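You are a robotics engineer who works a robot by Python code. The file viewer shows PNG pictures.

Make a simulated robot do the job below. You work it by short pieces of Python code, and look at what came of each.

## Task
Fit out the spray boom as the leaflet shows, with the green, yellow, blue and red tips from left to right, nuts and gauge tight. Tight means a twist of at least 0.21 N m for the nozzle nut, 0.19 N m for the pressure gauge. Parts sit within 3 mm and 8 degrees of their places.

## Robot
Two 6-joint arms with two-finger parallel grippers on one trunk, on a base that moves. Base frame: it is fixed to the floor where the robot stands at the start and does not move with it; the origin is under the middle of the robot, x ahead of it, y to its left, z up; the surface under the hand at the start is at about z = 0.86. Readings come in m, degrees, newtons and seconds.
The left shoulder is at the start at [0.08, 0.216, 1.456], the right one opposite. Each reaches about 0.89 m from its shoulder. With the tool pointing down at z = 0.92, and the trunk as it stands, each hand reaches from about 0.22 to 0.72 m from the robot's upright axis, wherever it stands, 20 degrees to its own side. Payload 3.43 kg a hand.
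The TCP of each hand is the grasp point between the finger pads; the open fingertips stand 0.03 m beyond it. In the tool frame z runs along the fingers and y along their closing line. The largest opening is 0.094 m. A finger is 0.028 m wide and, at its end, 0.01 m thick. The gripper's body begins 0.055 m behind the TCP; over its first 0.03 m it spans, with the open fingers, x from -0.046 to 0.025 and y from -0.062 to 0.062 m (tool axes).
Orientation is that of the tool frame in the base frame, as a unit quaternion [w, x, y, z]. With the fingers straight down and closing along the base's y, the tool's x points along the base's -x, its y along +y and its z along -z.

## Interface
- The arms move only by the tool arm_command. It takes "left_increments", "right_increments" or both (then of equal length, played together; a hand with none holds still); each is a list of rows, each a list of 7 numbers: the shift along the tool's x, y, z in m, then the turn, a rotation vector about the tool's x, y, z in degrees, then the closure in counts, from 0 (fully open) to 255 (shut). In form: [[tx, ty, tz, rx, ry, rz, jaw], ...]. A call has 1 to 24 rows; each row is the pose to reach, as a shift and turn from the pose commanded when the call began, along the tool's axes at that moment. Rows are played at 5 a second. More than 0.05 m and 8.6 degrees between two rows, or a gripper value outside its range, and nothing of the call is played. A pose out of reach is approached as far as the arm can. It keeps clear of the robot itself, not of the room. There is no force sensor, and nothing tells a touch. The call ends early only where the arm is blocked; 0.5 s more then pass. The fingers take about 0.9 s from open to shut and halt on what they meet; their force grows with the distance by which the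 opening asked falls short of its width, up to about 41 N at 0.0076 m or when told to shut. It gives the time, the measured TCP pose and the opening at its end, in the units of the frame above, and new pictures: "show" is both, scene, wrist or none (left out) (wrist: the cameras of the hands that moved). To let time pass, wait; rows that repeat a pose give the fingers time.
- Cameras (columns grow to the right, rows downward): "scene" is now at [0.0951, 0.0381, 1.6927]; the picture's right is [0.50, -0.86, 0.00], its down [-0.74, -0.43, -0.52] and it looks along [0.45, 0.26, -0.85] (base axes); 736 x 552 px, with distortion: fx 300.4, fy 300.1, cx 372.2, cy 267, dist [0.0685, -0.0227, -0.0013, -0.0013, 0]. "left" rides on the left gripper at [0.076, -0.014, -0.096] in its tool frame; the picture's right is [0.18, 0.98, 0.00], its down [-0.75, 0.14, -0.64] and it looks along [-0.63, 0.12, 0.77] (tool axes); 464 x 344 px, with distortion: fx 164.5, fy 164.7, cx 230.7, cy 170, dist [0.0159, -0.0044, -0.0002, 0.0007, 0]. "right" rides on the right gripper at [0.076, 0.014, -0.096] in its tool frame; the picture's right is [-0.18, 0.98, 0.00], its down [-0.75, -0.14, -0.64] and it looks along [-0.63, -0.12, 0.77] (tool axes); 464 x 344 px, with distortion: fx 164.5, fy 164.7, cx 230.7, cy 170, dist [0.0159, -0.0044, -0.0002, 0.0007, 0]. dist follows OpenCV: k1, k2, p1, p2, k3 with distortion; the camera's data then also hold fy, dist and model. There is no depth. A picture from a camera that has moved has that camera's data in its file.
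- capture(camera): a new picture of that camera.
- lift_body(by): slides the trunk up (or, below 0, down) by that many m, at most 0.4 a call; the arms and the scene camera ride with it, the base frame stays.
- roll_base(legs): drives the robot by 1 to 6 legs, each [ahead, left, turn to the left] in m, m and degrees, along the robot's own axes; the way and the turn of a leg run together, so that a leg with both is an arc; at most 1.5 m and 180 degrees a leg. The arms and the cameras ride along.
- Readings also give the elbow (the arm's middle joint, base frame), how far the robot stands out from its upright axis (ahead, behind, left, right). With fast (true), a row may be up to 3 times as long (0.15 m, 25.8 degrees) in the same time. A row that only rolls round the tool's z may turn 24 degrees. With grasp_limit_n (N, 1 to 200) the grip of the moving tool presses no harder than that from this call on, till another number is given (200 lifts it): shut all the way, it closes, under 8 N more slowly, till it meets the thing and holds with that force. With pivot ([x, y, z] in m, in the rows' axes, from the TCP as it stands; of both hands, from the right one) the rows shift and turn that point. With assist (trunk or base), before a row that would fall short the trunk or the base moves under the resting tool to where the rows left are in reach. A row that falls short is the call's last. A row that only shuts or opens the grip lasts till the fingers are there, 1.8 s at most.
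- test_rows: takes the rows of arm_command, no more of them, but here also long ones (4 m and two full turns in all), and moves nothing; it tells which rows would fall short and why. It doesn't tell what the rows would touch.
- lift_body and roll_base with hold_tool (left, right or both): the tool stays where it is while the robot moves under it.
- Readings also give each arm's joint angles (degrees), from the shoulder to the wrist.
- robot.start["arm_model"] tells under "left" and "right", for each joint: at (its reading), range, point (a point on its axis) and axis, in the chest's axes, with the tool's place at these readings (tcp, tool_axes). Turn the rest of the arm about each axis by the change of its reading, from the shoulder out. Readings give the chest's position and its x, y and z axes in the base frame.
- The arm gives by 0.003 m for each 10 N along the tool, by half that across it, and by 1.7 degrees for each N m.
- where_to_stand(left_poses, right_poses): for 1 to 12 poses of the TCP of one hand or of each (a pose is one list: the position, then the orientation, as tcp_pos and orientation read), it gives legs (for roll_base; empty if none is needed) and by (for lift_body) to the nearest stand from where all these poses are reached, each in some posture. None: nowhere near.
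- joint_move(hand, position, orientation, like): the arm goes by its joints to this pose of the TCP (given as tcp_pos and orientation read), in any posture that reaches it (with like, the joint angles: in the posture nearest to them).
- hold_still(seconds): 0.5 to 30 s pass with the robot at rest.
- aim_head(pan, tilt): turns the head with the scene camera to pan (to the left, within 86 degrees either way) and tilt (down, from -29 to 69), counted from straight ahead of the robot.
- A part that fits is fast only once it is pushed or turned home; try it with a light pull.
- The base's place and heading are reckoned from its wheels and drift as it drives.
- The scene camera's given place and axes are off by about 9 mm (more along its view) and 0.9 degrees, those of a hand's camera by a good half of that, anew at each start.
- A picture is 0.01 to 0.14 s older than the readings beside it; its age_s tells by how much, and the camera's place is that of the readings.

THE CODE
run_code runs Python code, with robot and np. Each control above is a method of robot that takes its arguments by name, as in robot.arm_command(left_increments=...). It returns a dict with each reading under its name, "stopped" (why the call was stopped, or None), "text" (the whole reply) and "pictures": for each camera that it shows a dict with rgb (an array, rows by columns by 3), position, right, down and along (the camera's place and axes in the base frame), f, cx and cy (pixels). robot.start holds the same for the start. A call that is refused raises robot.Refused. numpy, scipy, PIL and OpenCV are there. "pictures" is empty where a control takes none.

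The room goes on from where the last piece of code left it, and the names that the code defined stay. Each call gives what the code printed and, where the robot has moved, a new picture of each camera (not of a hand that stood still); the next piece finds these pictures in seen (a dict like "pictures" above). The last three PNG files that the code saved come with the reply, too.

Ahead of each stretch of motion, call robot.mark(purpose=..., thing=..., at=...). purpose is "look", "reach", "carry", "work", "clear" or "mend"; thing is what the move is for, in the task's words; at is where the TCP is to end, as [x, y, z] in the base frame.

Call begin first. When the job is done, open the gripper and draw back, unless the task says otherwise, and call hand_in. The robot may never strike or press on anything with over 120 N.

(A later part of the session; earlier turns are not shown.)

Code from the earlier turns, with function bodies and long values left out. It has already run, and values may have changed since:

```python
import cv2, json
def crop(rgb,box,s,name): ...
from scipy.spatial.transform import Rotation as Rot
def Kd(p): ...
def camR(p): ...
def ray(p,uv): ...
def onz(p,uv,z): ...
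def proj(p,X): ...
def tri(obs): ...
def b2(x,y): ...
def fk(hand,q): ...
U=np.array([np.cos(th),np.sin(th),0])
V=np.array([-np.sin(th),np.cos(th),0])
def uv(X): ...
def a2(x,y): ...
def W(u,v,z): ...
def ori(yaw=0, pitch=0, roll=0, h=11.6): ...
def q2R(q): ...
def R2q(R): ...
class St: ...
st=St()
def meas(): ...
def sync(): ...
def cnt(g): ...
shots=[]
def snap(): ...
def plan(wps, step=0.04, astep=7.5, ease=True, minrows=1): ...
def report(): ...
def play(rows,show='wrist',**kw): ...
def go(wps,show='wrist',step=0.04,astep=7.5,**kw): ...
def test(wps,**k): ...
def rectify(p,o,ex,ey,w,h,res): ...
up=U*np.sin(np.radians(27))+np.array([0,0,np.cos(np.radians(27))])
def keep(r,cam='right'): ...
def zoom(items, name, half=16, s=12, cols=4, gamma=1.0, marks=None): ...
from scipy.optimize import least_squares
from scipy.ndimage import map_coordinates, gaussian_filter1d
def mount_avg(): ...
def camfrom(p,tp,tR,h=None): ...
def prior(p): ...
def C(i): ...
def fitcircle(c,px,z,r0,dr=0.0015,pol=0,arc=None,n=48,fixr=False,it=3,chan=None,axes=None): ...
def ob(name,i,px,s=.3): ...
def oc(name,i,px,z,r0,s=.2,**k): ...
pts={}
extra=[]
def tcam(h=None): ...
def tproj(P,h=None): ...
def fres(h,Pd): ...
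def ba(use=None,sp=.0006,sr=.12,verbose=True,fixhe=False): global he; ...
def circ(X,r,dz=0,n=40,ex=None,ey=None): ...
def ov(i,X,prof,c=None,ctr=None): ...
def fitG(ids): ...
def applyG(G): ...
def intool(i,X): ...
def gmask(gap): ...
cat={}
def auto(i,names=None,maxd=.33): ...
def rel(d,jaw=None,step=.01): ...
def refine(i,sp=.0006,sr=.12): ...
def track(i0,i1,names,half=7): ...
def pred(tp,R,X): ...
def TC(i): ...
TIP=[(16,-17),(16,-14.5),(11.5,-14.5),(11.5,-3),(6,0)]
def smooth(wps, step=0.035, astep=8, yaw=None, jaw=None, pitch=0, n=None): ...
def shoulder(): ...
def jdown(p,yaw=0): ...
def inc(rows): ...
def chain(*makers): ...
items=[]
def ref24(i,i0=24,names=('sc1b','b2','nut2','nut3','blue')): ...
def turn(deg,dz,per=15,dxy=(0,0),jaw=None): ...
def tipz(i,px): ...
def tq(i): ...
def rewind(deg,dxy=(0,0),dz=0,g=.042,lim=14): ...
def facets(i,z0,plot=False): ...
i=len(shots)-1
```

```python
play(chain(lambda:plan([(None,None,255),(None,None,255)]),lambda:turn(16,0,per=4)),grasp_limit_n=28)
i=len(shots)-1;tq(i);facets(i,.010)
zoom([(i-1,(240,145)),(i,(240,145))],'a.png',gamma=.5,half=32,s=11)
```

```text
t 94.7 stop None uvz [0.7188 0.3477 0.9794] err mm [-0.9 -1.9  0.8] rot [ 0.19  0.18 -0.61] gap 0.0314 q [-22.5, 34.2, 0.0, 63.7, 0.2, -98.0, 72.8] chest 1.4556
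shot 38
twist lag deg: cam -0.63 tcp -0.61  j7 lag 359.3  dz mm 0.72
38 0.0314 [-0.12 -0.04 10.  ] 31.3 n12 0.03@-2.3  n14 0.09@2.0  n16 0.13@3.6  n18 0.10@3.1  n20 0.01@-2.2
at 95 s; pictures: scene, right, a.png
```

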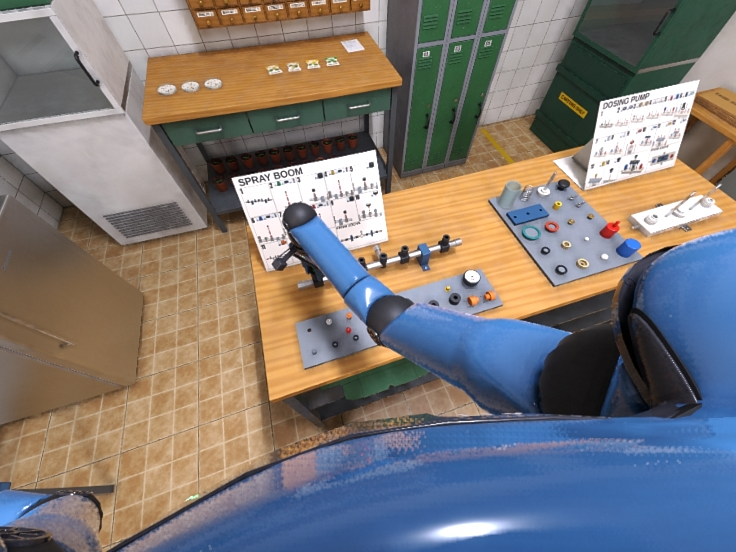

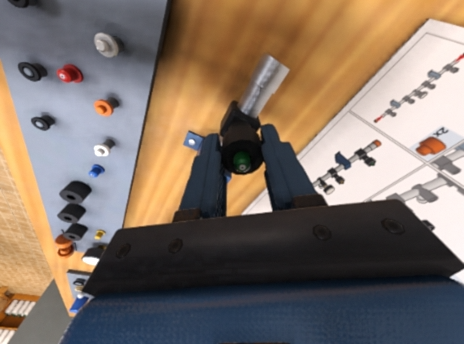

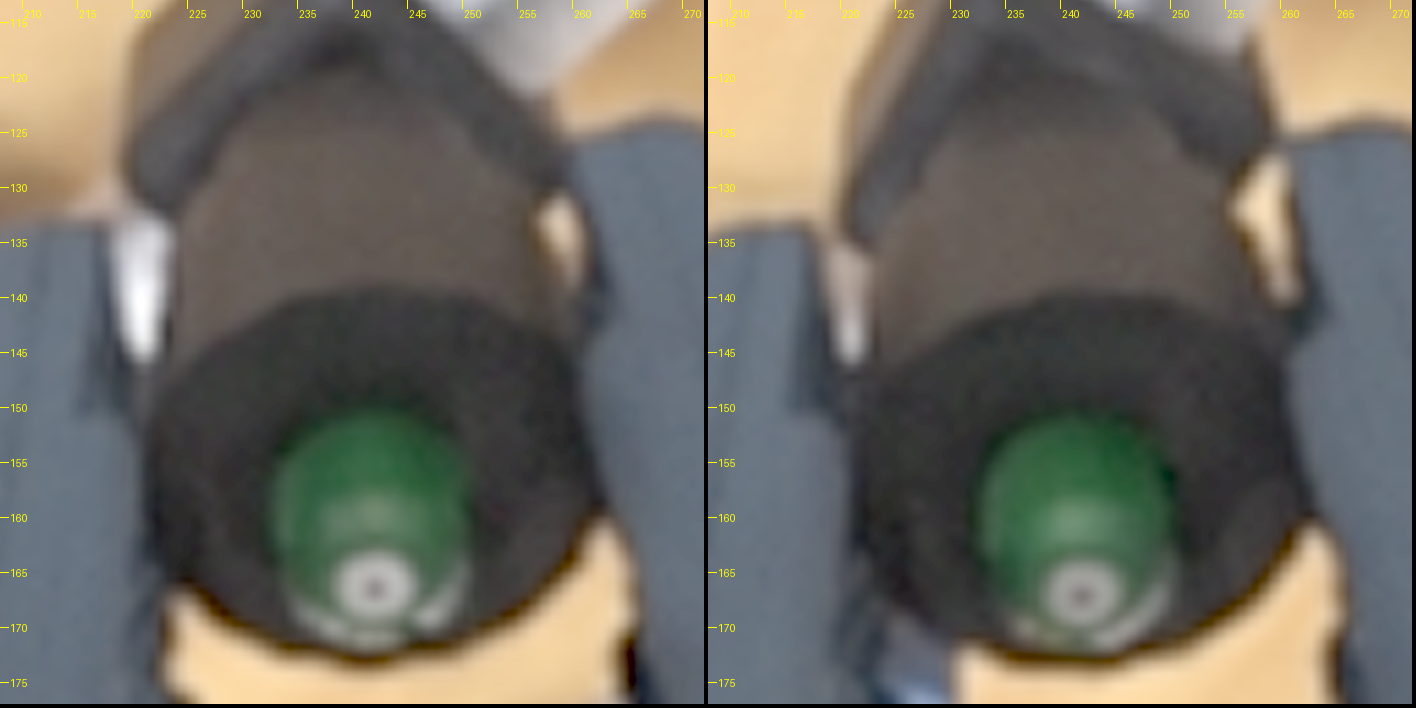

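```python
play(chain(lambda:plan([(None,None,255),(None,None,255)]),lambda:turn(14,0,per=3.5)),grasp_limit_n=41)
i=len(shots)-1;tq(i);facets(i,.010)
def spin(i0,i1):
    # the hand's small motion between two pictures, from the scene's shift
    g0,g1=[cv2.cvtColor(shots[i]['rgb'],cv2.COLOR_RGB2GRAY) for i in (i0,i1)]
    m=cv2.dilate(gmask(shots[i0]['gap'])|gmask(shots[i1]['gap']),np.ones((13,13),np.uint8));m[100:185,210:275]=1
    nrm=lambda g:np.clip(128+40*(g-cv2.GaussianBlur(g,(0,0),6))/np.sqrt(cv2.GaussianBlur((g-cv2.GaussianBlur(g,(0,0),6))**2,(0,0),8)+30),0,255).astype(np.uint8)
    a,b=nrm(g0.astype(np.float32)),nrm(g1.astype(np.float32))
    p0=cv2.goodFeaturesToTrack(a,200,.05,6,mask=(1-m)*255);p1,s,e=cv2.calcOpticalFlowPyrLK(a,b,p0,None,winSize=(13,13),maxLevel=2)
    p0,p1=p0[s[:,0]==1,0],p1[s[:,0]==1,0];c=C(i0);tp,tR=shots[i0]['ba'] if 'ba' in shots[i0] else prior(shots[i0])
    X=[];q=[]
    for u_,w_ in zip(p0,p1):
        o,v=ray(c,u_)
        if v[2]>-.2: continue
        x=o+v*(.87-o[2])/v[2]
        if x@U>.835:
            n=np.cross(V,up);x=o+v*((W(.832,0,.86)-o)@n)/(v@n)
            if not .08<x@V<.51: continue
        if x@U<.45 or x@V>.53: continue
        X.append(x);q.append(w_)
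    X,q=np.array(X),np.array(q)
    f=lambda x:np.r_[(proj(camfrom(shots[i0],tp+x[:3]*1e-3,tR@Rot.from_rotvec(x[3:]*1e-3).as_matrix()),X)-q).ravel(),x[:3]*.03,x[3:5]*.03]
    s=least_squares(f,np.zeros(6),loss='soft_l1',f_scale=.15)
    print('spin',i0,i1,len(X),'shift',np.round(uv(s.x[:3]),2),'turn deg',np.round(np.degrees(s.x[3:]*1e-3),2),'res',round(np.median(np.abs(s.fun)),2));return np.degrees(s.x[5]*1e-3)
robot.mark(purpose='clear',thing='nozzle nut',at=(st.p+[0,0,.04]).tolist())
go([(None,None,cnt(.042))]);tq(i+1);facets(i+1,.010);spin(i,i+1)
```

```text
t 96.2 stop None uvz [0.7188 0.3474 0.9794] err mm [-0.9 -2.2  0.8] rot [ 0.1   0.2  -0.58] gap 0.0307 q [-22.4, 34.2, 0.0, 63.6, 0.3, -97.9, 86.8] chest 1.4557
shot 39
twist lag deg: cam -0.57 tcp -0.58  j7 lag 359.4  dz mm 0.62
39 0.0307 [ 0.16 -0.06 10.  ] 31.5 n12 0.09@10.6  n14 0.06@0.7  n16 0.13@-1.5  n18 0.05@-3.3  n20 0.07@-8.2
t 97.0 stop None uvz [0.7192 0.3477 0.979 ] err mm [-0.5 -1.9  0.4] rot [0.15 0.31 0.09] gap 0.0418 q [-22.4, 34.3, 0.0, 63.5, 0.3, -97.9, 87.5] chest 1.4564
shot 40
twist lag deg: cam 0.20 tcp 0.09  j7 lag 0.1  dz mm 1.04
40 0.0418 [-0.26 -0.45 10.  ] 31.5 n12 0.09@5.8  n14 0.15@-1.2  n16 0.19@-2.1  n18 0.06@-3.4  n20 0.04@-7.9
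spin 39 40 127 shift [ 0.5   0.43 -0.43] turn deg [0.03 0.   0.84] res 0.07
at 97 s; pictures: scene, right
```

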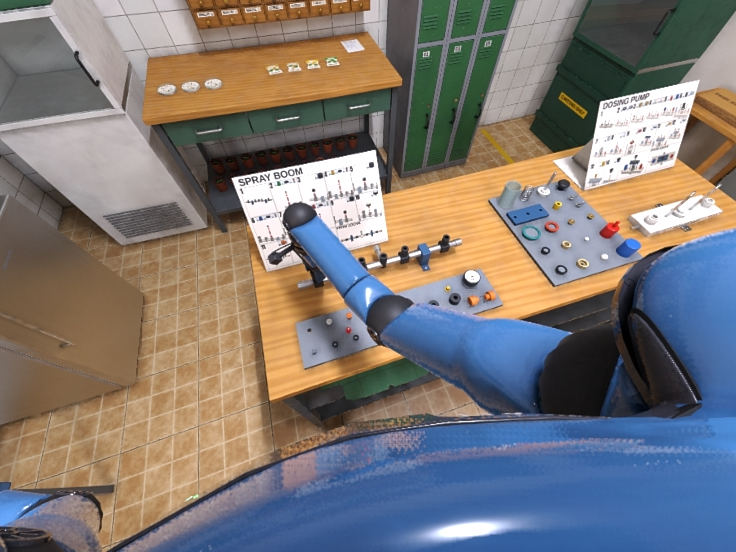

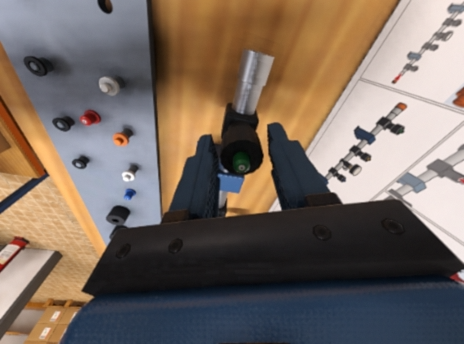

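```python
def bcon(h,Pd):
    b=[Pd[n] for n in ('b1','b2','b3','b4') if n in Pd];return np.array([(x[2]-b[0][2])/.0002 for x in b[1:]])
extra[:]=[fres,bcon]
ba(verbose=False)
for n in ('b1','b2','g','b3','or2','s2','yellow'): print(n,uv(pts[n]))
def yawnow(): return np.degrees(np.arctan2(-st.R[:,0]@V,-st.R[:,0]@U))
OFF=W(-.0004,.0007,-.0006)
X=pts['or2'];tp=np.array([X[0],X[1],.9228])+OFF
p0=st.p.copy()
rows=chain(lambda:plan([(p0+[0,0,.015],None,None,.015)]),lambda:smooth([p0+W(-.005,0,.042),W(.66,.32,1.012),tp+W(.008,.004,.04),tp+[0,0,.018],tp],yaw=(yawnow(),-90),jaw=cnt(.02)))
for r_ in rows: print(uv(r_[0]),round(r_[2]),round(jdown(r_[0])[0]))
```

```text
cost 130.8 dof 252 he mm [-5.44 -9.15  7.56] [0.33 0.22 0.59] deg [ 0.02  0.02 -0.05] [0.07 0.09 0.08] F [0.0135 0.0009 0.0299]
b1 [0.7196 0.3489 0.9566]
b2 [0.7223 0.2087 0.9566]
g [0.724  0.1378 0.9456]
b3 [0.7248 0.069  0.9566]
or2 [0.5901 0.2866 0.8901]
s2 [0.521  0.3449 0.8851]
yellow [ 0.5928 -0.0306  0.8885]
[0.7197 0.3496 0.9936] 141 100
[0.7181 0.3496 1.0121] 146 103
[0.7112 0.3485 1.0204] 155 106
[0.6875 0.3355 1.0174] 165 108
[0.658  0.319  1.0114] 177 111
[0.632  0.3068 0.998 ] 189 111
[0.6092 0.2966 0.9778] 200 109
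[0.595  0.2899 0.9572] 201 107
[0.5897 0.2873 0.9364] 201 103
[0.5897 0.2873 0.9222] 201 101
at 97 s; pictures: none, as the robot has not moved
```

```python
robot.mark(purpose='reach',thing='orange strainer',at=tp.tolist())
play(rows)
STR=[(17,-2),(17,2),(8,8.5)]
def lookstr(n):
    global items
    i=len(shots)-1;items=[]
    k=dict(chan=(1,0,-1),pol=-1) if n.startswith('or') else dict(pol=-1)
    auto(i,[m for m in cat if m!=n]);oc(n,i,pts[n],0,.0085,s=.3,**k);refine(i)
    d=intool(i,pts[n]);print(n,'in tool',d*1e3)
    zoom(items+[ov(i,pts[n],STR)],'a.png',gamma=.6,s=9,cols=5);return d
held=lookstr('or2')
```

```text
t 99.4 stop None uvz [0.5886 0.2862 0.9221] err mm [-1.1 -1.1 -0.1] rot [ 0.11 -0.23 -0.17] gap 0.0202 q [-21.5, 8.6, 0.0, 92.2, -0.1, -101.0, 111.4] chest 1.4565
shot 41
wh1 41 [-1.6  0.7] d 16.53 res 0.02 
s2 41 [-1.18  0.52] d 6.95 res 0.07 
s3 41 [-1.68  0.78] d 6.39 res 0.15 
or2 41 [241.51 141.95] d 17.45 res 0.27 [0.5895 0.2866 0.8901]
refined 41 4 [ 0.83  0.08 -0.26] [ 0.02 -0.05 -0.03] vs cmd [-0.08 -0.72  0.13] cost 8.7
or2 in tool [ 0.1103  0.4955 32.2512]
at 99 s; pictures: scene, right, a.png
```

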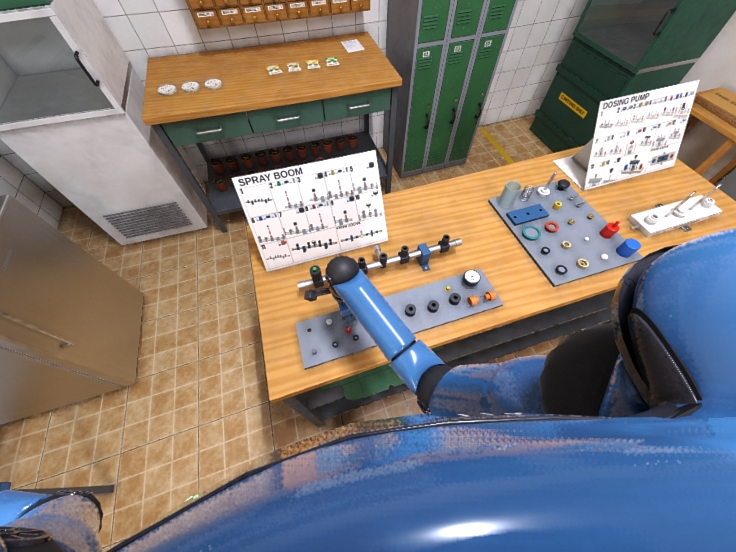

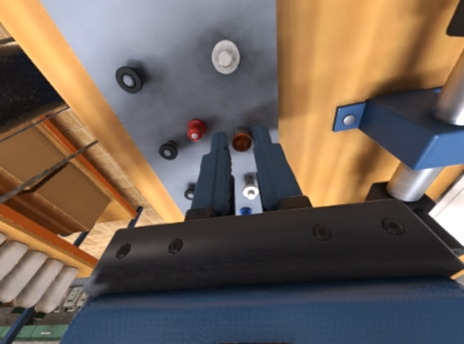

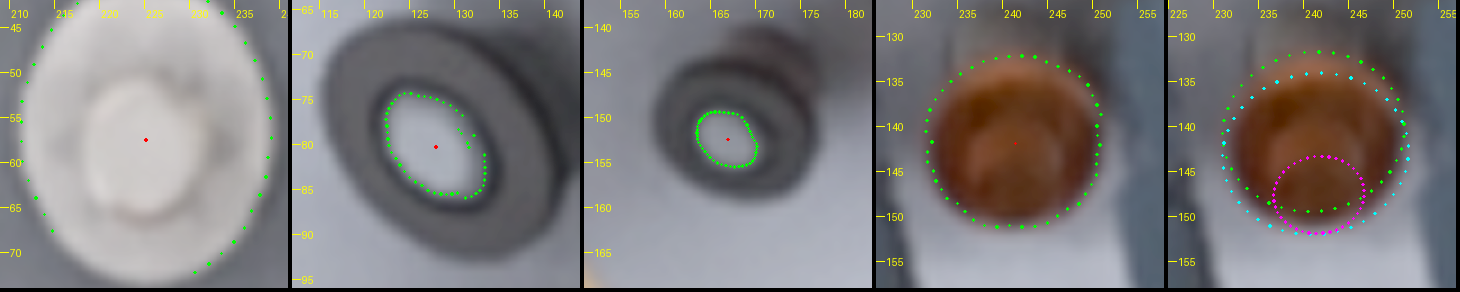

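```python
def carry(b,zh,thing,zend,yaw=None,lift=.012,jaw=None,fast=False,astep=8,off=None):
    tp=np.array([pts[b][0],pts[b][1],zh])+(W(-.0005,.001,-.0005) if off is None else off)
    robot.mark(purpose='carry',thing=thing,at=[tp[0],tp[1],zend])
    p0=st.p.copy();d=(tp-p0)*[1,1,0];L=np.linalg.norm(d);d/=L
    def cap(p):
        p=p.copy()
        while jdown(p)[0]>112.8: p[2]-=.001
        return p
    w=[p0+[0,0,.045],cap(p0+d*L*.5+[0,0,(zh-p0[2])*.8]),cap(tp-d*.035+[0,0,.007]),tp+[0,0,.004],tp]
    rows=chain(lambda:plan([(p0+[0,0,lift],None,None,lift)]),lambda:smooth(w,step=.04,yaw=yaw,astep=astep))
    print('clear',[(round(np.linalg.norm((r_[0]-tp)[:2])*1e3),round((r_[0][2]-zh)*1e3)) for r_ in rows[-6:]],'j6',round(max(jdown(r_[0])[0] for r_ in rows),1))
    assert max(jdown(r_[0])[0] for r_ in rows)<114
    return play(rows,fast=fast)
go([rel([0,.5,-.5]),(None,None,255)],grasp_limit_n=10,show=None)
carry('b2',1.031,'orange strainer',.994)
def lookbore(b,others):
    global items
    i=len(shots)-1;items=[];auto(i,[m for m in cat if m!=b]);refine(i)
    print('by others',intool(i,pts[b])*1e3)
    f=oc(b,i,pts[b],0,.0056,pol=1,arc=[(85,275)],s=.25,fixr=True);refine(i);d=intool(i,pts[b]);print(b,'in tool',d*1e3,intool(i,f['X'])*1e3)
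    zoom(items,'b.png',gamma=.6,s=9,cols=5)
    zoom([(7,(238,126)),(i,(238,126),[(f['E'],(0,255,0))])],'a.png',gamma=.5,s=16);return d
del cat['or2']
for n in ('s1','nut1'): cat.pop(n)
d=lookbore('b2',None)
```

```text
t 101.1 stop None uvz [0.59   0.2855 0.9229] err mm [-0.3 -1.8  0.2] rot [ 0.07  0.09 -0.17] gap 0.0064 q [-21.4, 8.6, 0.0, 92.4, 0.1, -101.0, 111.2] chest 1.4565
clear [(149, -54), (117, -37), (75, -21), (42, -7), (9, 2), (0, 0)] j6 112.8
t 103.2 stop None uvz [0.7215 0.2078 1.0298] err mm [-0.3 -1.9 -0.7] rot [ 0.14  0.18 -0.17] gap 0.0064 q [-8.0, 29.1, 0.0, 81.6, 0.2, -110.8, 97.9] chest 1.4564
shot 42
wh2 42 [0.58 0.91] d 16.4 res 0.15 
s3 42 [0.57 1.69] d 6.32 res 0.1 
s4 42 [0.2  1.29] d 5.5 res 0.1 REJ
nut2 42 [-0.56  0.56] d 10.81 res 0.11 
refined 42 3 [0.42 0.91 0.07] [ 0.12 -0.02 -0.02] vs cmd [ 0.51 -0.46 -0.37] cost 10.4
by others [-0.8629  0.0489 73.5431]
b2 42 [239.04 121.85] d 11.2 res 0.16 [0.7224 0.2093 0.9566]
refined 42 4 [0.32 0.47 0.24] [ 0.16 -0.04 -0.09] vs cmd [ 0.41 -0.9  -0.19] cost 12.1
b2 in tool [-0.4817  0.1065 73.7213] [ 0.1761  0.1931 73.7247]
at 103 s; pictures: scene, right, b.png, a.png
```

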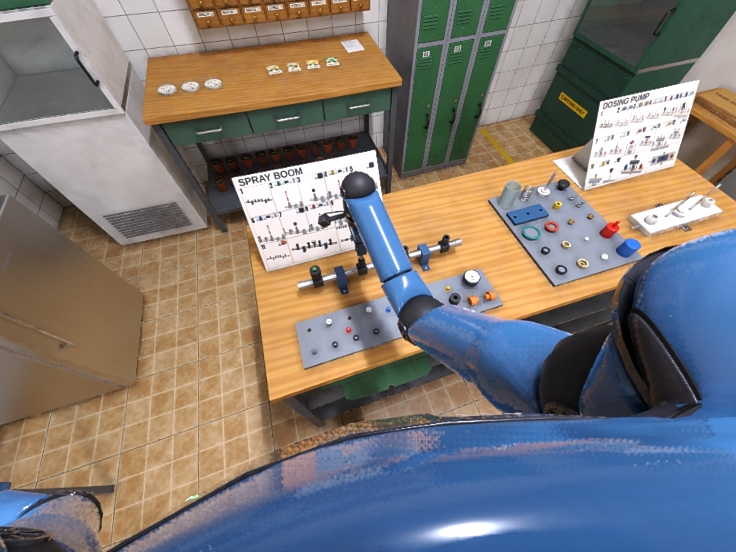

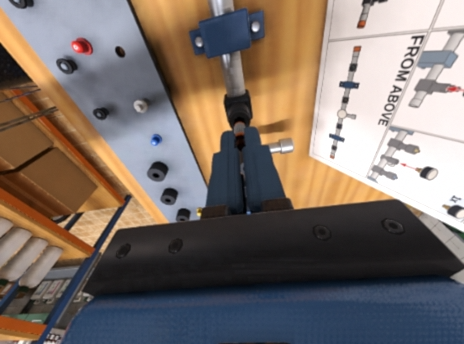

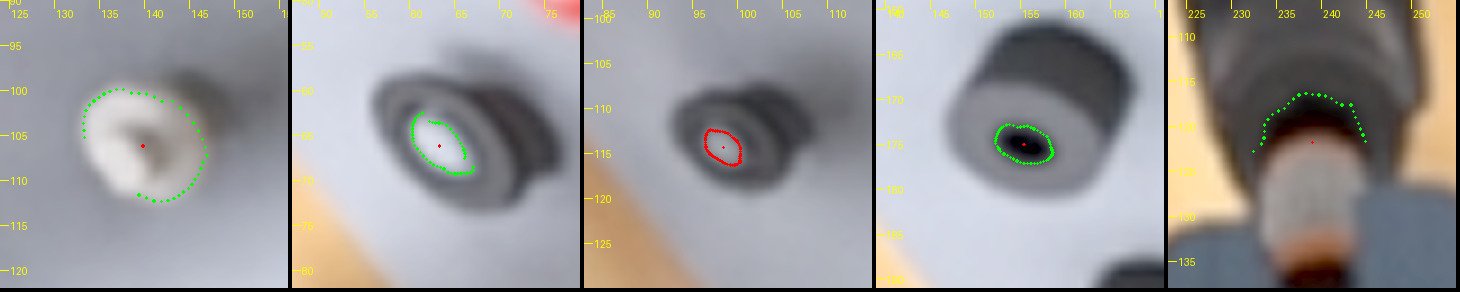

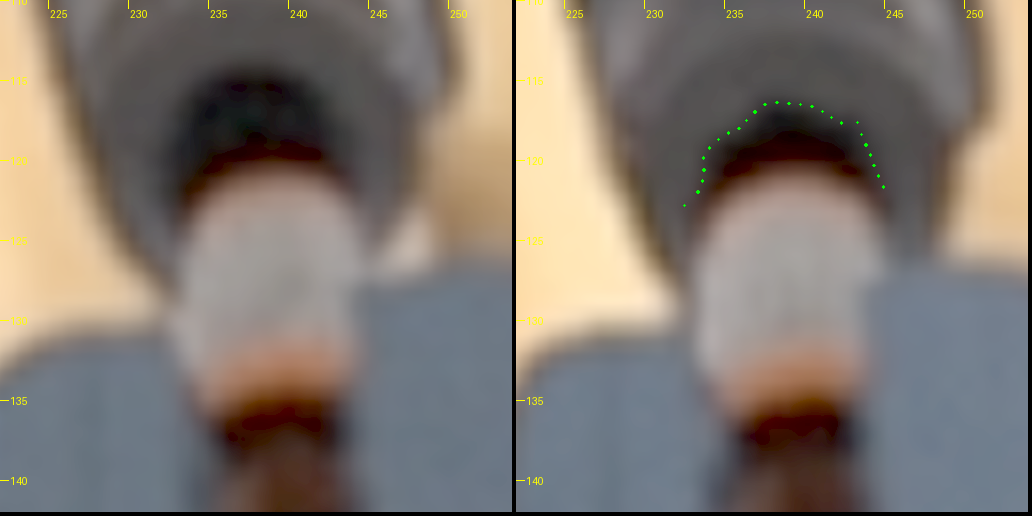

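```python
go([rel([-.9,.55,7],step=.007),rel([-.9,.55,16.5],step=.0035)])
i=len(shots)-1
zoom([(9,(238,130)),(i,(238,130))],'a.png',gamma=.5,half=20,s=14)
```

```text
t 104.5 stop None uvz [0.7232 0.2077 1.014 ] err mm [ 0.8 -1.1  0. ] rot [ 0.14  0.18 -0.17] gap 0.0064 q [-7.9, 28.5, 0.0, 79.6, 0.1, -108.1, 97.8] chest 1.4564
shot 43
at 105 s; pictures: scene, right, a.png
```

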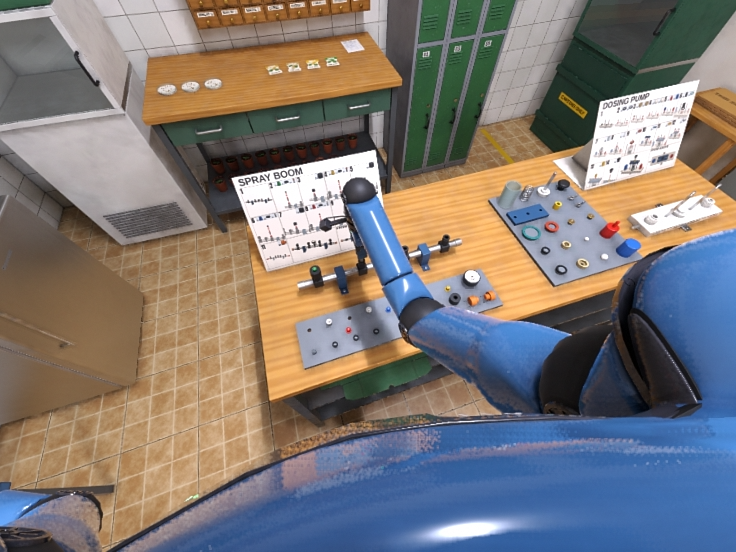

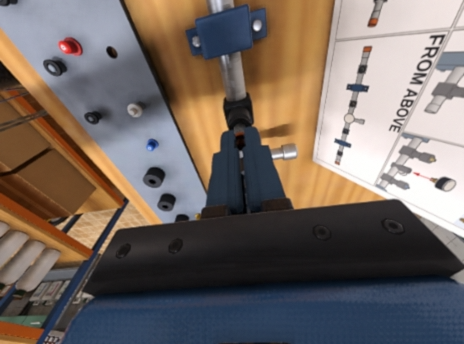

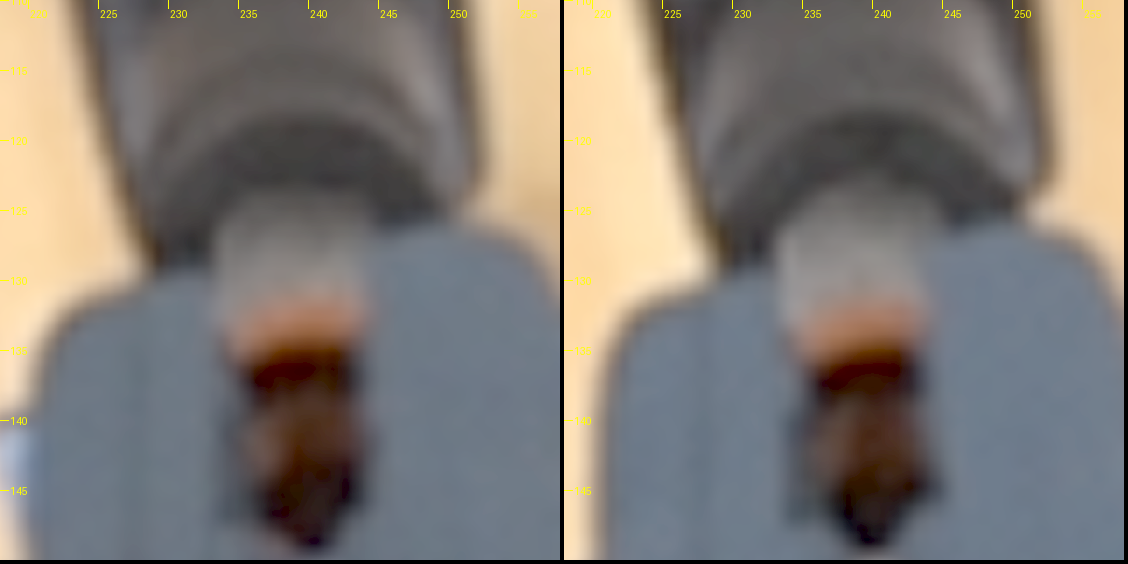

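```python
go([rel([.1,0,19],step=.0065),rel([.1,0,23.5])])
def leave(thing,gap,to,tothing,yaw=None,jaw=None,zc=1.02,astep=8,fast=False,mid=None,endv=.02):
    p0=st.p.copy();robot.mark(purpose='clear',thing=thing,at=[p0[0],p0[1],zc])
    rows=chain(lambda:plan([(None,None,cnt(gap)),(None,None,None)]),lambda:plan([(p0+[0,0,.010],None,None,.010)]),lambda:plan([([p0[0],p0[1],zc],None,None,.025)]))
    play(rows,show='wrist')
    return len(shots)-1
def reach(tp,thing,yaw=None,jaw=None,astep=8,fast=False,at=None,drop=.03):
    robot.mark(purpose='reach',thing=thing,at=(tp if at is None else at).tolist())
    p0=st.p.copy();d=(tp-p0)*[1,1,0];L=np.linalg.norm(d);d/=L
    def cap(p):
        p=p.copy()
        while jdown(p)[0]>112.5: p[2]-=.001
        return p
    w=[cap(p0-U*.045+d*.015),cap(tp-d*min(.03,L*.2)+[0,0,max(.97-tp[2],drop+.015)]),tp+[0,0,drop*.6],tp]
    rows=smooth(w,step=.04,yaw=yaw,jaw=jaw,astep=astep)
    rows=rows[:-1]+[((rows[-2][0]*.3+rows[-1][0]*.7),)+rows[-1][1:],rows[-1]]
    assert max(jdown(r_[0])[0] for r_ in rows)<114
    return play(rows,fast=fast)
i=leave('orange strainer',.026,None,None)
zoom([(i-1,(240,135)),(11,(240,125)),(i,(240,125))],'c.png',gamma=.6,half=20,s=12)
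X=pts['s2'];reach(np.array([X[0],X[1],.9105])+OFF,'seal')
def lookseal(n):
    global items
    i=len(shots)-1;items=[];auto(i,[m for m in cat if m!=n]);oc(n,i,pts[n],0,.0035,pol=-1,dr=.0013,s=.25);refine(i)
    d=intool(i,pts[n]);f=fitcircle(C(i),pts[n]-[0,0,.0013],0,.008,pol=1,arc=[(-110,110)]);e=intool(i,f['X']);print(n,'peg',d*1e3,'ring',e*1e3,f['r'])
    zoom(items+[(i,f['px'],[(f['E'],(0,255,0))])],'a.png',gamma=.5,s=9,cols=5);return e
held=lookseal('s2')
```

```text
t 105.7 stop None uvz [0.7219 0.209  0.9945] err mm [-0.5  0.1  4. ] rot [-0.25  0.06 -0.1 ] gap 0.0066 q [-7.9, 27.9, 0.0, 76.8, 0.1, -104.6, 97.7] chest 1.4567
shot 44
t 107.4 stop None uvz [0.7226 0.2082 1.0215] err mm [ 0.2 -0.6  1.5] rot [-0.25  0.06 -0.1 ] gap 0.0257 q [-7.9, 28.6, 0.0, 80.7, 0.1, -109.0, 97.8] chest 1.4563
shot 45
t 110.0 stop None uvz [0.5206 0.3447 0.9105] err mm [ 0.1 -1.   0.6] rot [-0.23 -0.11 -0.1 ] gap 0.0257 q [-33.8, 2.9, 0.0, 97.2, 0.0, -99.9, 123.6] chest 1.4564
shot 46
wh1 46 [0.48 0.19] d 16.51 res 0.05 
s3 46 [0.28 0.47] d 6.53 res 0.09 
s2 46 [241.45 146.7 ] d 7.19 res 0.08 [0.5213 0.345  0.8851]
refined 46 3 [-0.29  0.01 -0.15] [0.02 0.02 0.02] vs cmd [ 0.05 -0.75  0.36] cost 2.0
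s2 peg [ 0.0371  0.2453 25.1676] ring [-0.3754  0.3007 26.4676] 0.008053965902614967
at 110 s; pictures: scene, right, c.png, a.png
```

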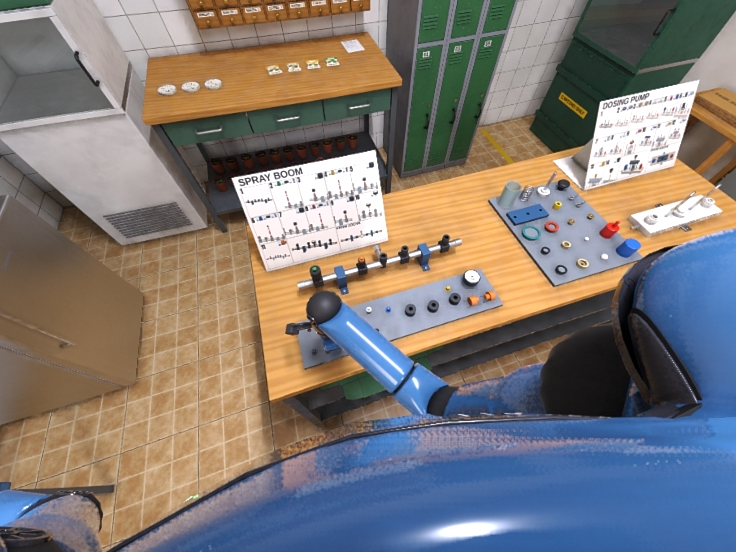

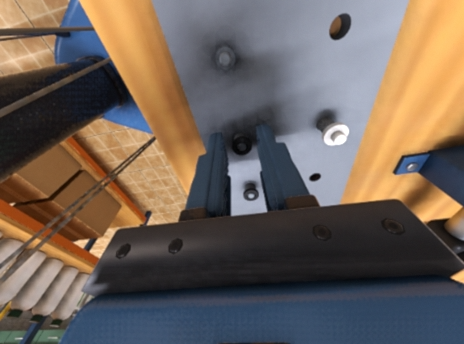

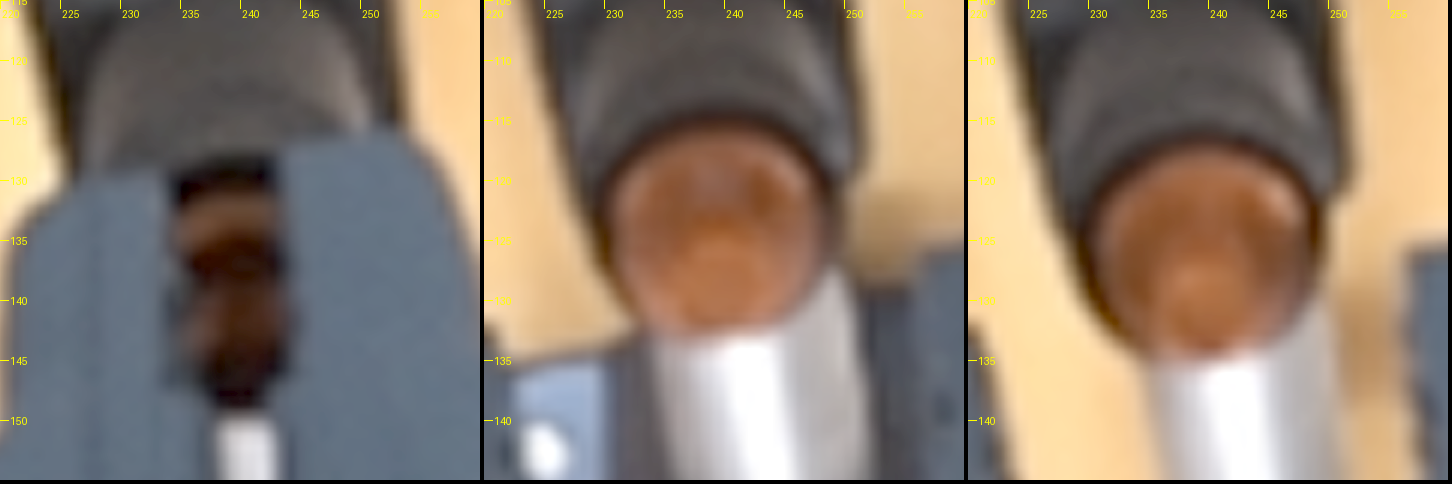

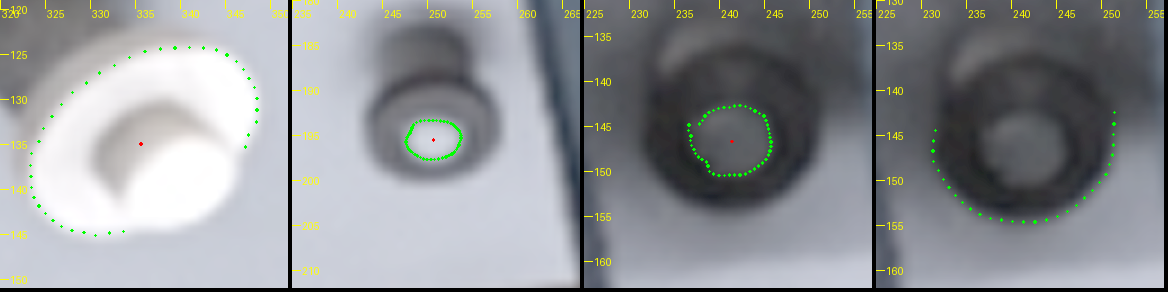

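```python
go([(None,None,255)],grasp_limit_n=10,show=None)
cat.pop('s2');cat.pop('b2')
carry('b2',1.012,'seal',.992,lift=.008,off=W(-.0002,.0003,-.0003))
def looknub(b,zs=.0272,ring=True):
    global items
    i=len(shots)-1;items=[];auto(i);refine(i)
    print(b,'by others',intool(i,pts[b])*1e3)
    g=fitcircle(C(i),pts[b]+[0,0,.0003],0,.0087,chan=(1,0,-1) if b in('b1','b2') else (1,1,1),pol=-1,arc=[(90,270)],fixr=True);print('flange',intool(i,g['X'])*1e3,np.round(g['px'],2),g['res'])
    M=[(g['E'],(0,255,255))]
    if ring:
        f=fitcircle(TC(i),(240.7,146.3),zs,.0045,pol=-1);print('seal hole',f['X']*1e3,np.round(f['px'],2),f['r'],f['res']);M.append((f['E'],(0,255,0)))
    return i,M
def refnub(i,b):
    g=fitcircle(C(i),pts[b]+[0,0,.0003],0,.0087,chan=(1,0,-1),pol=-1,arc=[(90,270)],fixr=True);print('ref',i,intool(i,g['X'])*1e3,np.round(g['px'],2))
refnub(14,'b1');print(fitcircle(TC(14),(240.7,146.3),.0272,.0045,pol=-1)['X']*1e3)
i,M=looknub('b2')
zoom([(14,(240,138)),(i,(240,138),M)],'a.png',gamma=.5,half=20,s=15)
```

```text
t 111.4 stop None uvz [0.5201 0.3444 0.9105] err mm [-0.5 -1.3  0.6] rot [-0.23 -0.11 -0.1 ] gap 0.016 q [-33.8, 2.8, 0.0, 97.4, -0.1, -99.9, 123.6] chest 1.4563
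clear [(140, -25), (102, -13), (68, 0), (38, 7), (8, 6), (0, 0)] j6 112.3
t 114.1 stop None uvz [0.7215 0.2079 1.0126] err mm [-0.6 -1.1  0.9] rot [-0.09  0.07 -0.1 ] gap 0.016 q [-7.9, 28.3, 0.0, 79.7, 0.1, -107.9, 97.7] chest 1.4564
shot 47
ref 14 [-1.5958 -0.0976 55.166 ] [239.74 131.43]
[-0.7833 -0.1424 27.2   ]
wh2 47 [ 0.34 -0.25] d 16.44 res 0.07 
s3 47 [-0.23  0.03] d 6.71 res 0.09 
s4 47 [-0.35  0.14] d 5.64 res 0.09 REJ
nut2 47 [-0.82  0.18] d 10.82 res 0.16 
refined 47 3 [ 0.18  0.03 -0.01] [ 0.07 -0.02  0.08] vs cmd [-0.28 -0.59  0.68] cost 7.6
b2 by others [ 0.0631  0.3312 55.7926]
flange [ 0.0709  1.2421 55.495 ] [240.87 129.43] 0.1129498098279716
seal hole [ 0.079   0.0044 27.2   ] [240.96 145.55] 0.004125425160749266 0.08255347821818546
at 114 s; pictures: scene, right, a.png
```

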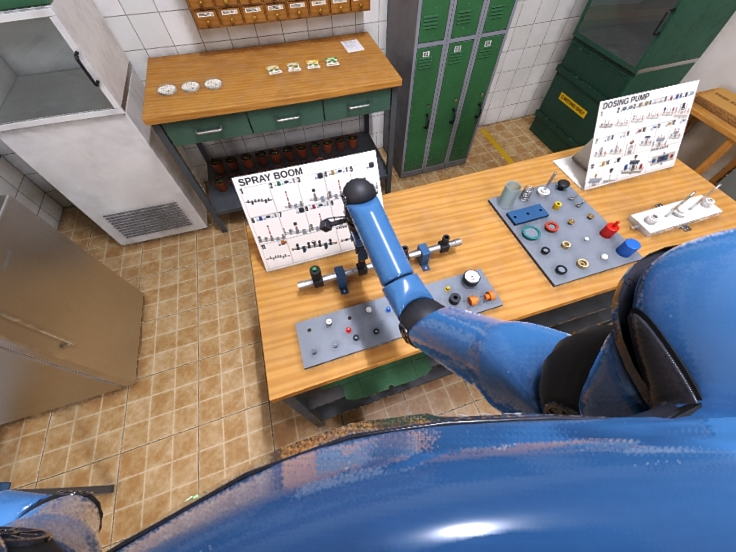

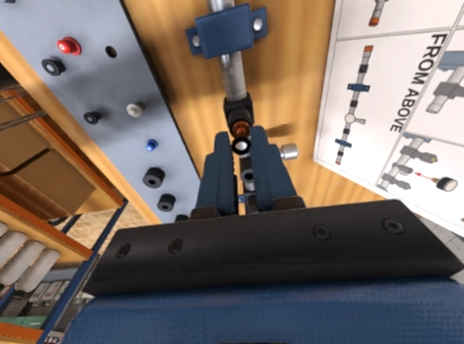

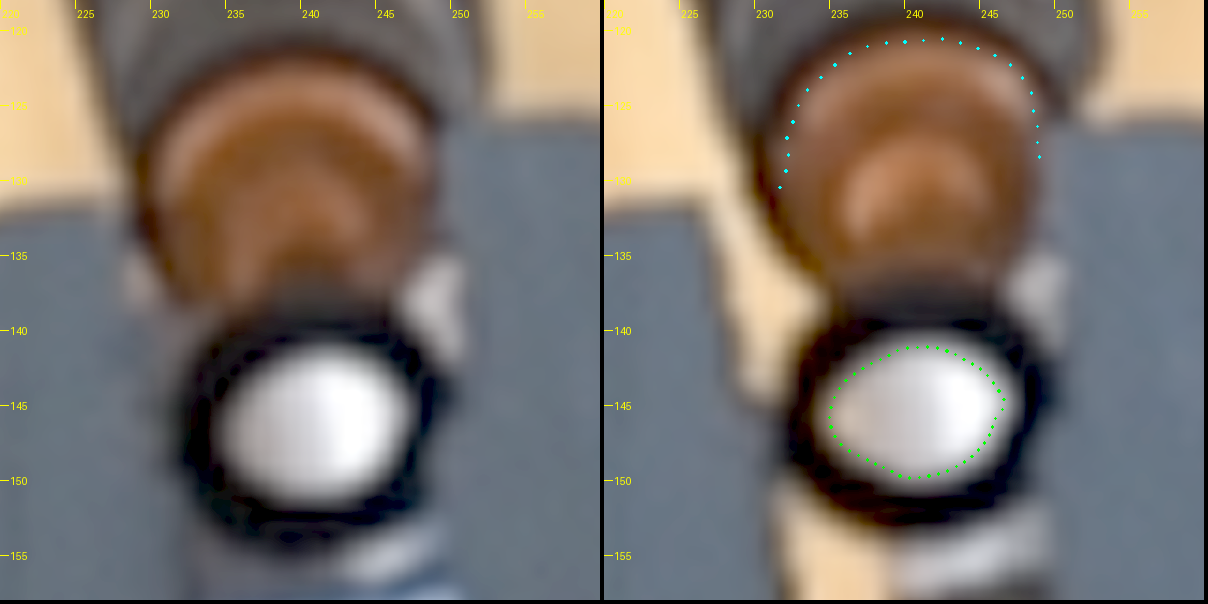

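```python
go([rel([.4,1.0,7],step=.007),rel([.4,1.0,13]),rel([.4,1.0,21],step=.003)])
i=len(shots)-1
zoom([(15,(240,140)),(i,(240,140))],'a.png',gamma=.5,half=20,s=15)
```

```text
t 115.6 stop None uvz [0.7234 0.2089 0.9909] err mm [ 0.2 -0.5  0.2] rot [-0.23 -0.11 -0.1 ] gap 0.016 q [-8.0, 27.9, 0.0, 76.6, 0.0, -104.3, 97.8] chest 1.4564
shot 48
at 116 s; pictures: scene, right, a.png
```

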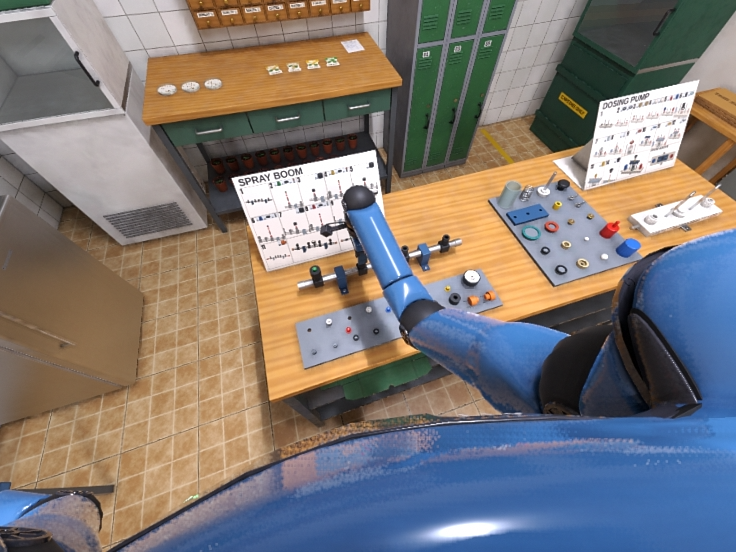

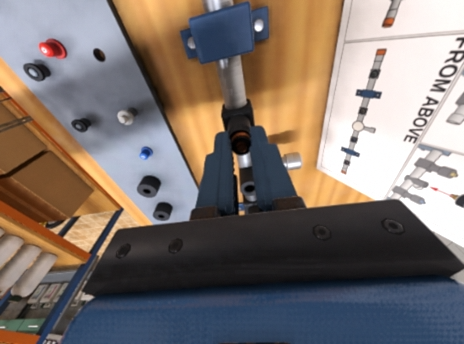

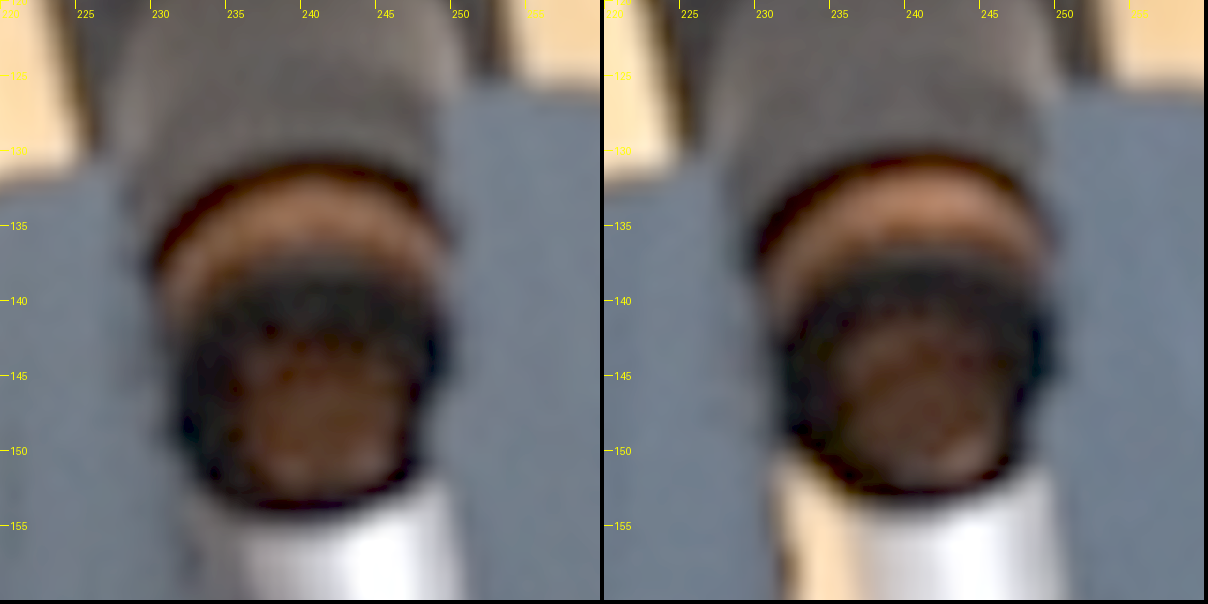

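```python
i=leave('seal',.024,None,None)
zoom([(16,(240,128)),(i,(240,128))],'c.png',gamma=.6,half=20,s=12)
X=pts['yellow'];tp=np.array([X[0],X[1],.9075])+OFF
reach(tp+[0,0,.022],'yellow tip',yaw=(-90,0),at=tp,drop=.02)
i=len(shots)-1
items=[];auto(i);zoom(items+[ov(i,pts['yellow'],TIP)],'a.png',gamma=.6,s=9,cols=5)
```

```text
t 117.3 stop None uvz [0.7233 0.2085 1.0207] err mm [ 0.2 -0.9  0.7] rot [-0.25  0.06 -0.1 ] gap 0.0238 q [-8.0, 28.8, 0.0, 80.4, 0.0, -108.9, 97.8] chest 1.4563
shot 49
t 120.8 stop None uvz [ 0.5925 -0.0324  0.9284] err mm [ 0.1 -2.5 -0.5] rot [-0.24  0.09  0.01] gap 0.0238 q [23.7, 10.3, 0.0, 91.4, 0.2, -101.8, -23.8] chest 1.4563
shot 50
nut3 50 [-2.24  1.6 ] d 12.18 res 0.06 
nut4 50 [-0.09  0.62] d 12.46 res 0.05
at 121 s; pictures: scene, right, c.png, a.png
```

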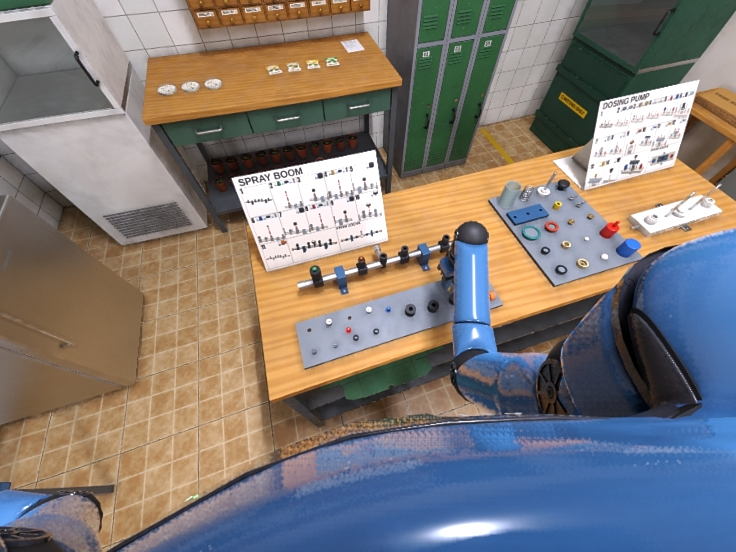

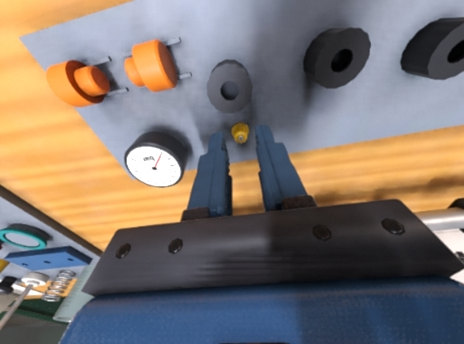

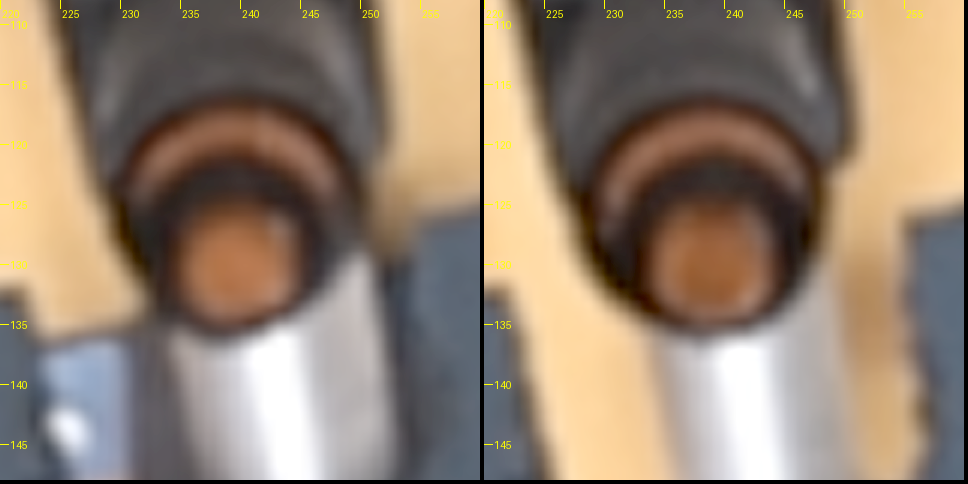

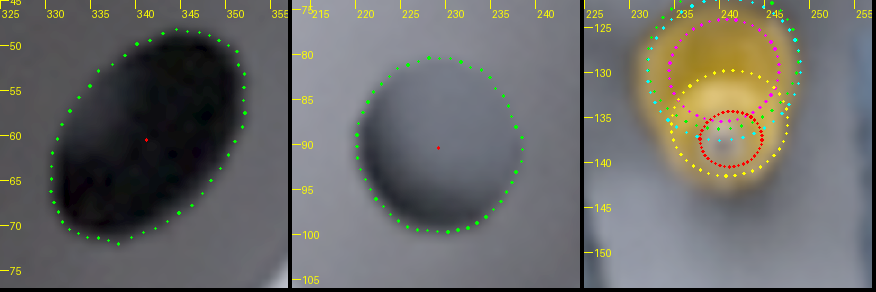

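```python
def dot(i,px,r=2.2):
    g=shots[i]['rgb'].astype(float).mean(2);g=cv2.GaussianBlur(g,(0,0),.6)-cv2.GaussianBlur(g,(0,0),1.6)
    a=np.arange(-r,r+.01,.05);xs,ys=np.meshgrid(px[0]+a,px[1]+a);v=map_coordinates(g,[ys,xs],order=3);k=v.argmin();return np.array([xs.flat[k],ys.flat[k]])
y_=dot(50,(240.7,138.7),1.2);g_=dot(50,(154,168.5));print(y_,g_,dot(17,(240.1,138),1.2),dot(18,(241.5,151),1.2))
ob('yellow',50,y_,.25);ob('gauge',50,g_,.25)
ba(verbose=50)
d=intool(50,pts['yellow'])*1e3;print(d)
go([rel([d[0]+.2,d[1]+.1,15],step=.016),rel([d[0]+.2,d[1]+.1,d[2]-19.5]),(None,None,None),(None,None,255)],grasp_limit_n=10)
i=len(shots)-1
items=[];auto(i,['nut3','nut4']);track(50,i,['gauge']);refine(i);zt=intool(i,pts['yellow']);px=dot(i,tproj(zt)[0],1.5);heldt=onz(TC(i),px,zt[2]);print(zt*1e3,px,heldt*1e3)
zoom([(18,(241,146)),(i,(241,146),[(px,(255,0,0))])],'a.png',gamma=.5,half=20,s=15)
```

```text
[240.4 138.2] [154. 168.] [240. 138.] [242.7 152.2]
cost 150.1 dof 286 he mm [-5.63 -9.24  7.54] [0.29 0.2  0.58] deg [-0.01  0.1  -0.08] [0.06 0.08 0.06] F [0.0134 0.0009 0.0299]
shot 50 [-0.45  0.36  0.21] [0.01 0.02 0.02] vs cmd [-0.1 -1.4  0.3] nut3(0.0,-0.0) nut4(-0.0,0.0) yellow(0.0,0.0) gauge(0.0,0.0)
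nut3 [0.5481 0.039  0.8936] [0.4  0.41 0.7 ]
nut4 [ 0.5519 -0.0332  0.8937] [0.49 0.52 0.81]
yellow [ 0.5935 -0.0311  0.8875] [0.66 0.52 0.95]
gauge [ 0.5984 -0.1087  0.9057] [1.07 1.02 1.16]
[-1.2829 -0.0015 41.6753]
t 122.9 stop None uvz [ 0.5935 -0.0304  0.9064] err mm [ 0.1 -0.6 -0.3] rot [-0.24  0.09  0.01] gap 0.0106 q [23.5, 10.2, 0.0, 87.5, 0.1, -97.8, -23.5] chest 1.4564
shot 51
nut3 51 [ 1.74 -0.76] d 12.32 res 0.05 
nut4 51 [ 1.12 -0.76] d 12.47 res 0.04 
gauge [ 0.74 -0.13] 0.18
refined 51 3 [ 0.23 -0.73 -0.08] [ 0.01  0.   -0.  ] vs cmd [ 0.09 -0.4   0.35] cost 2.3
[ 0.0362 -1.0339 19.5435] [241.5506 151.0281] [-0.1691  0.0731 19.5435]
at 123 s; pictures: scene, right, a.png
```

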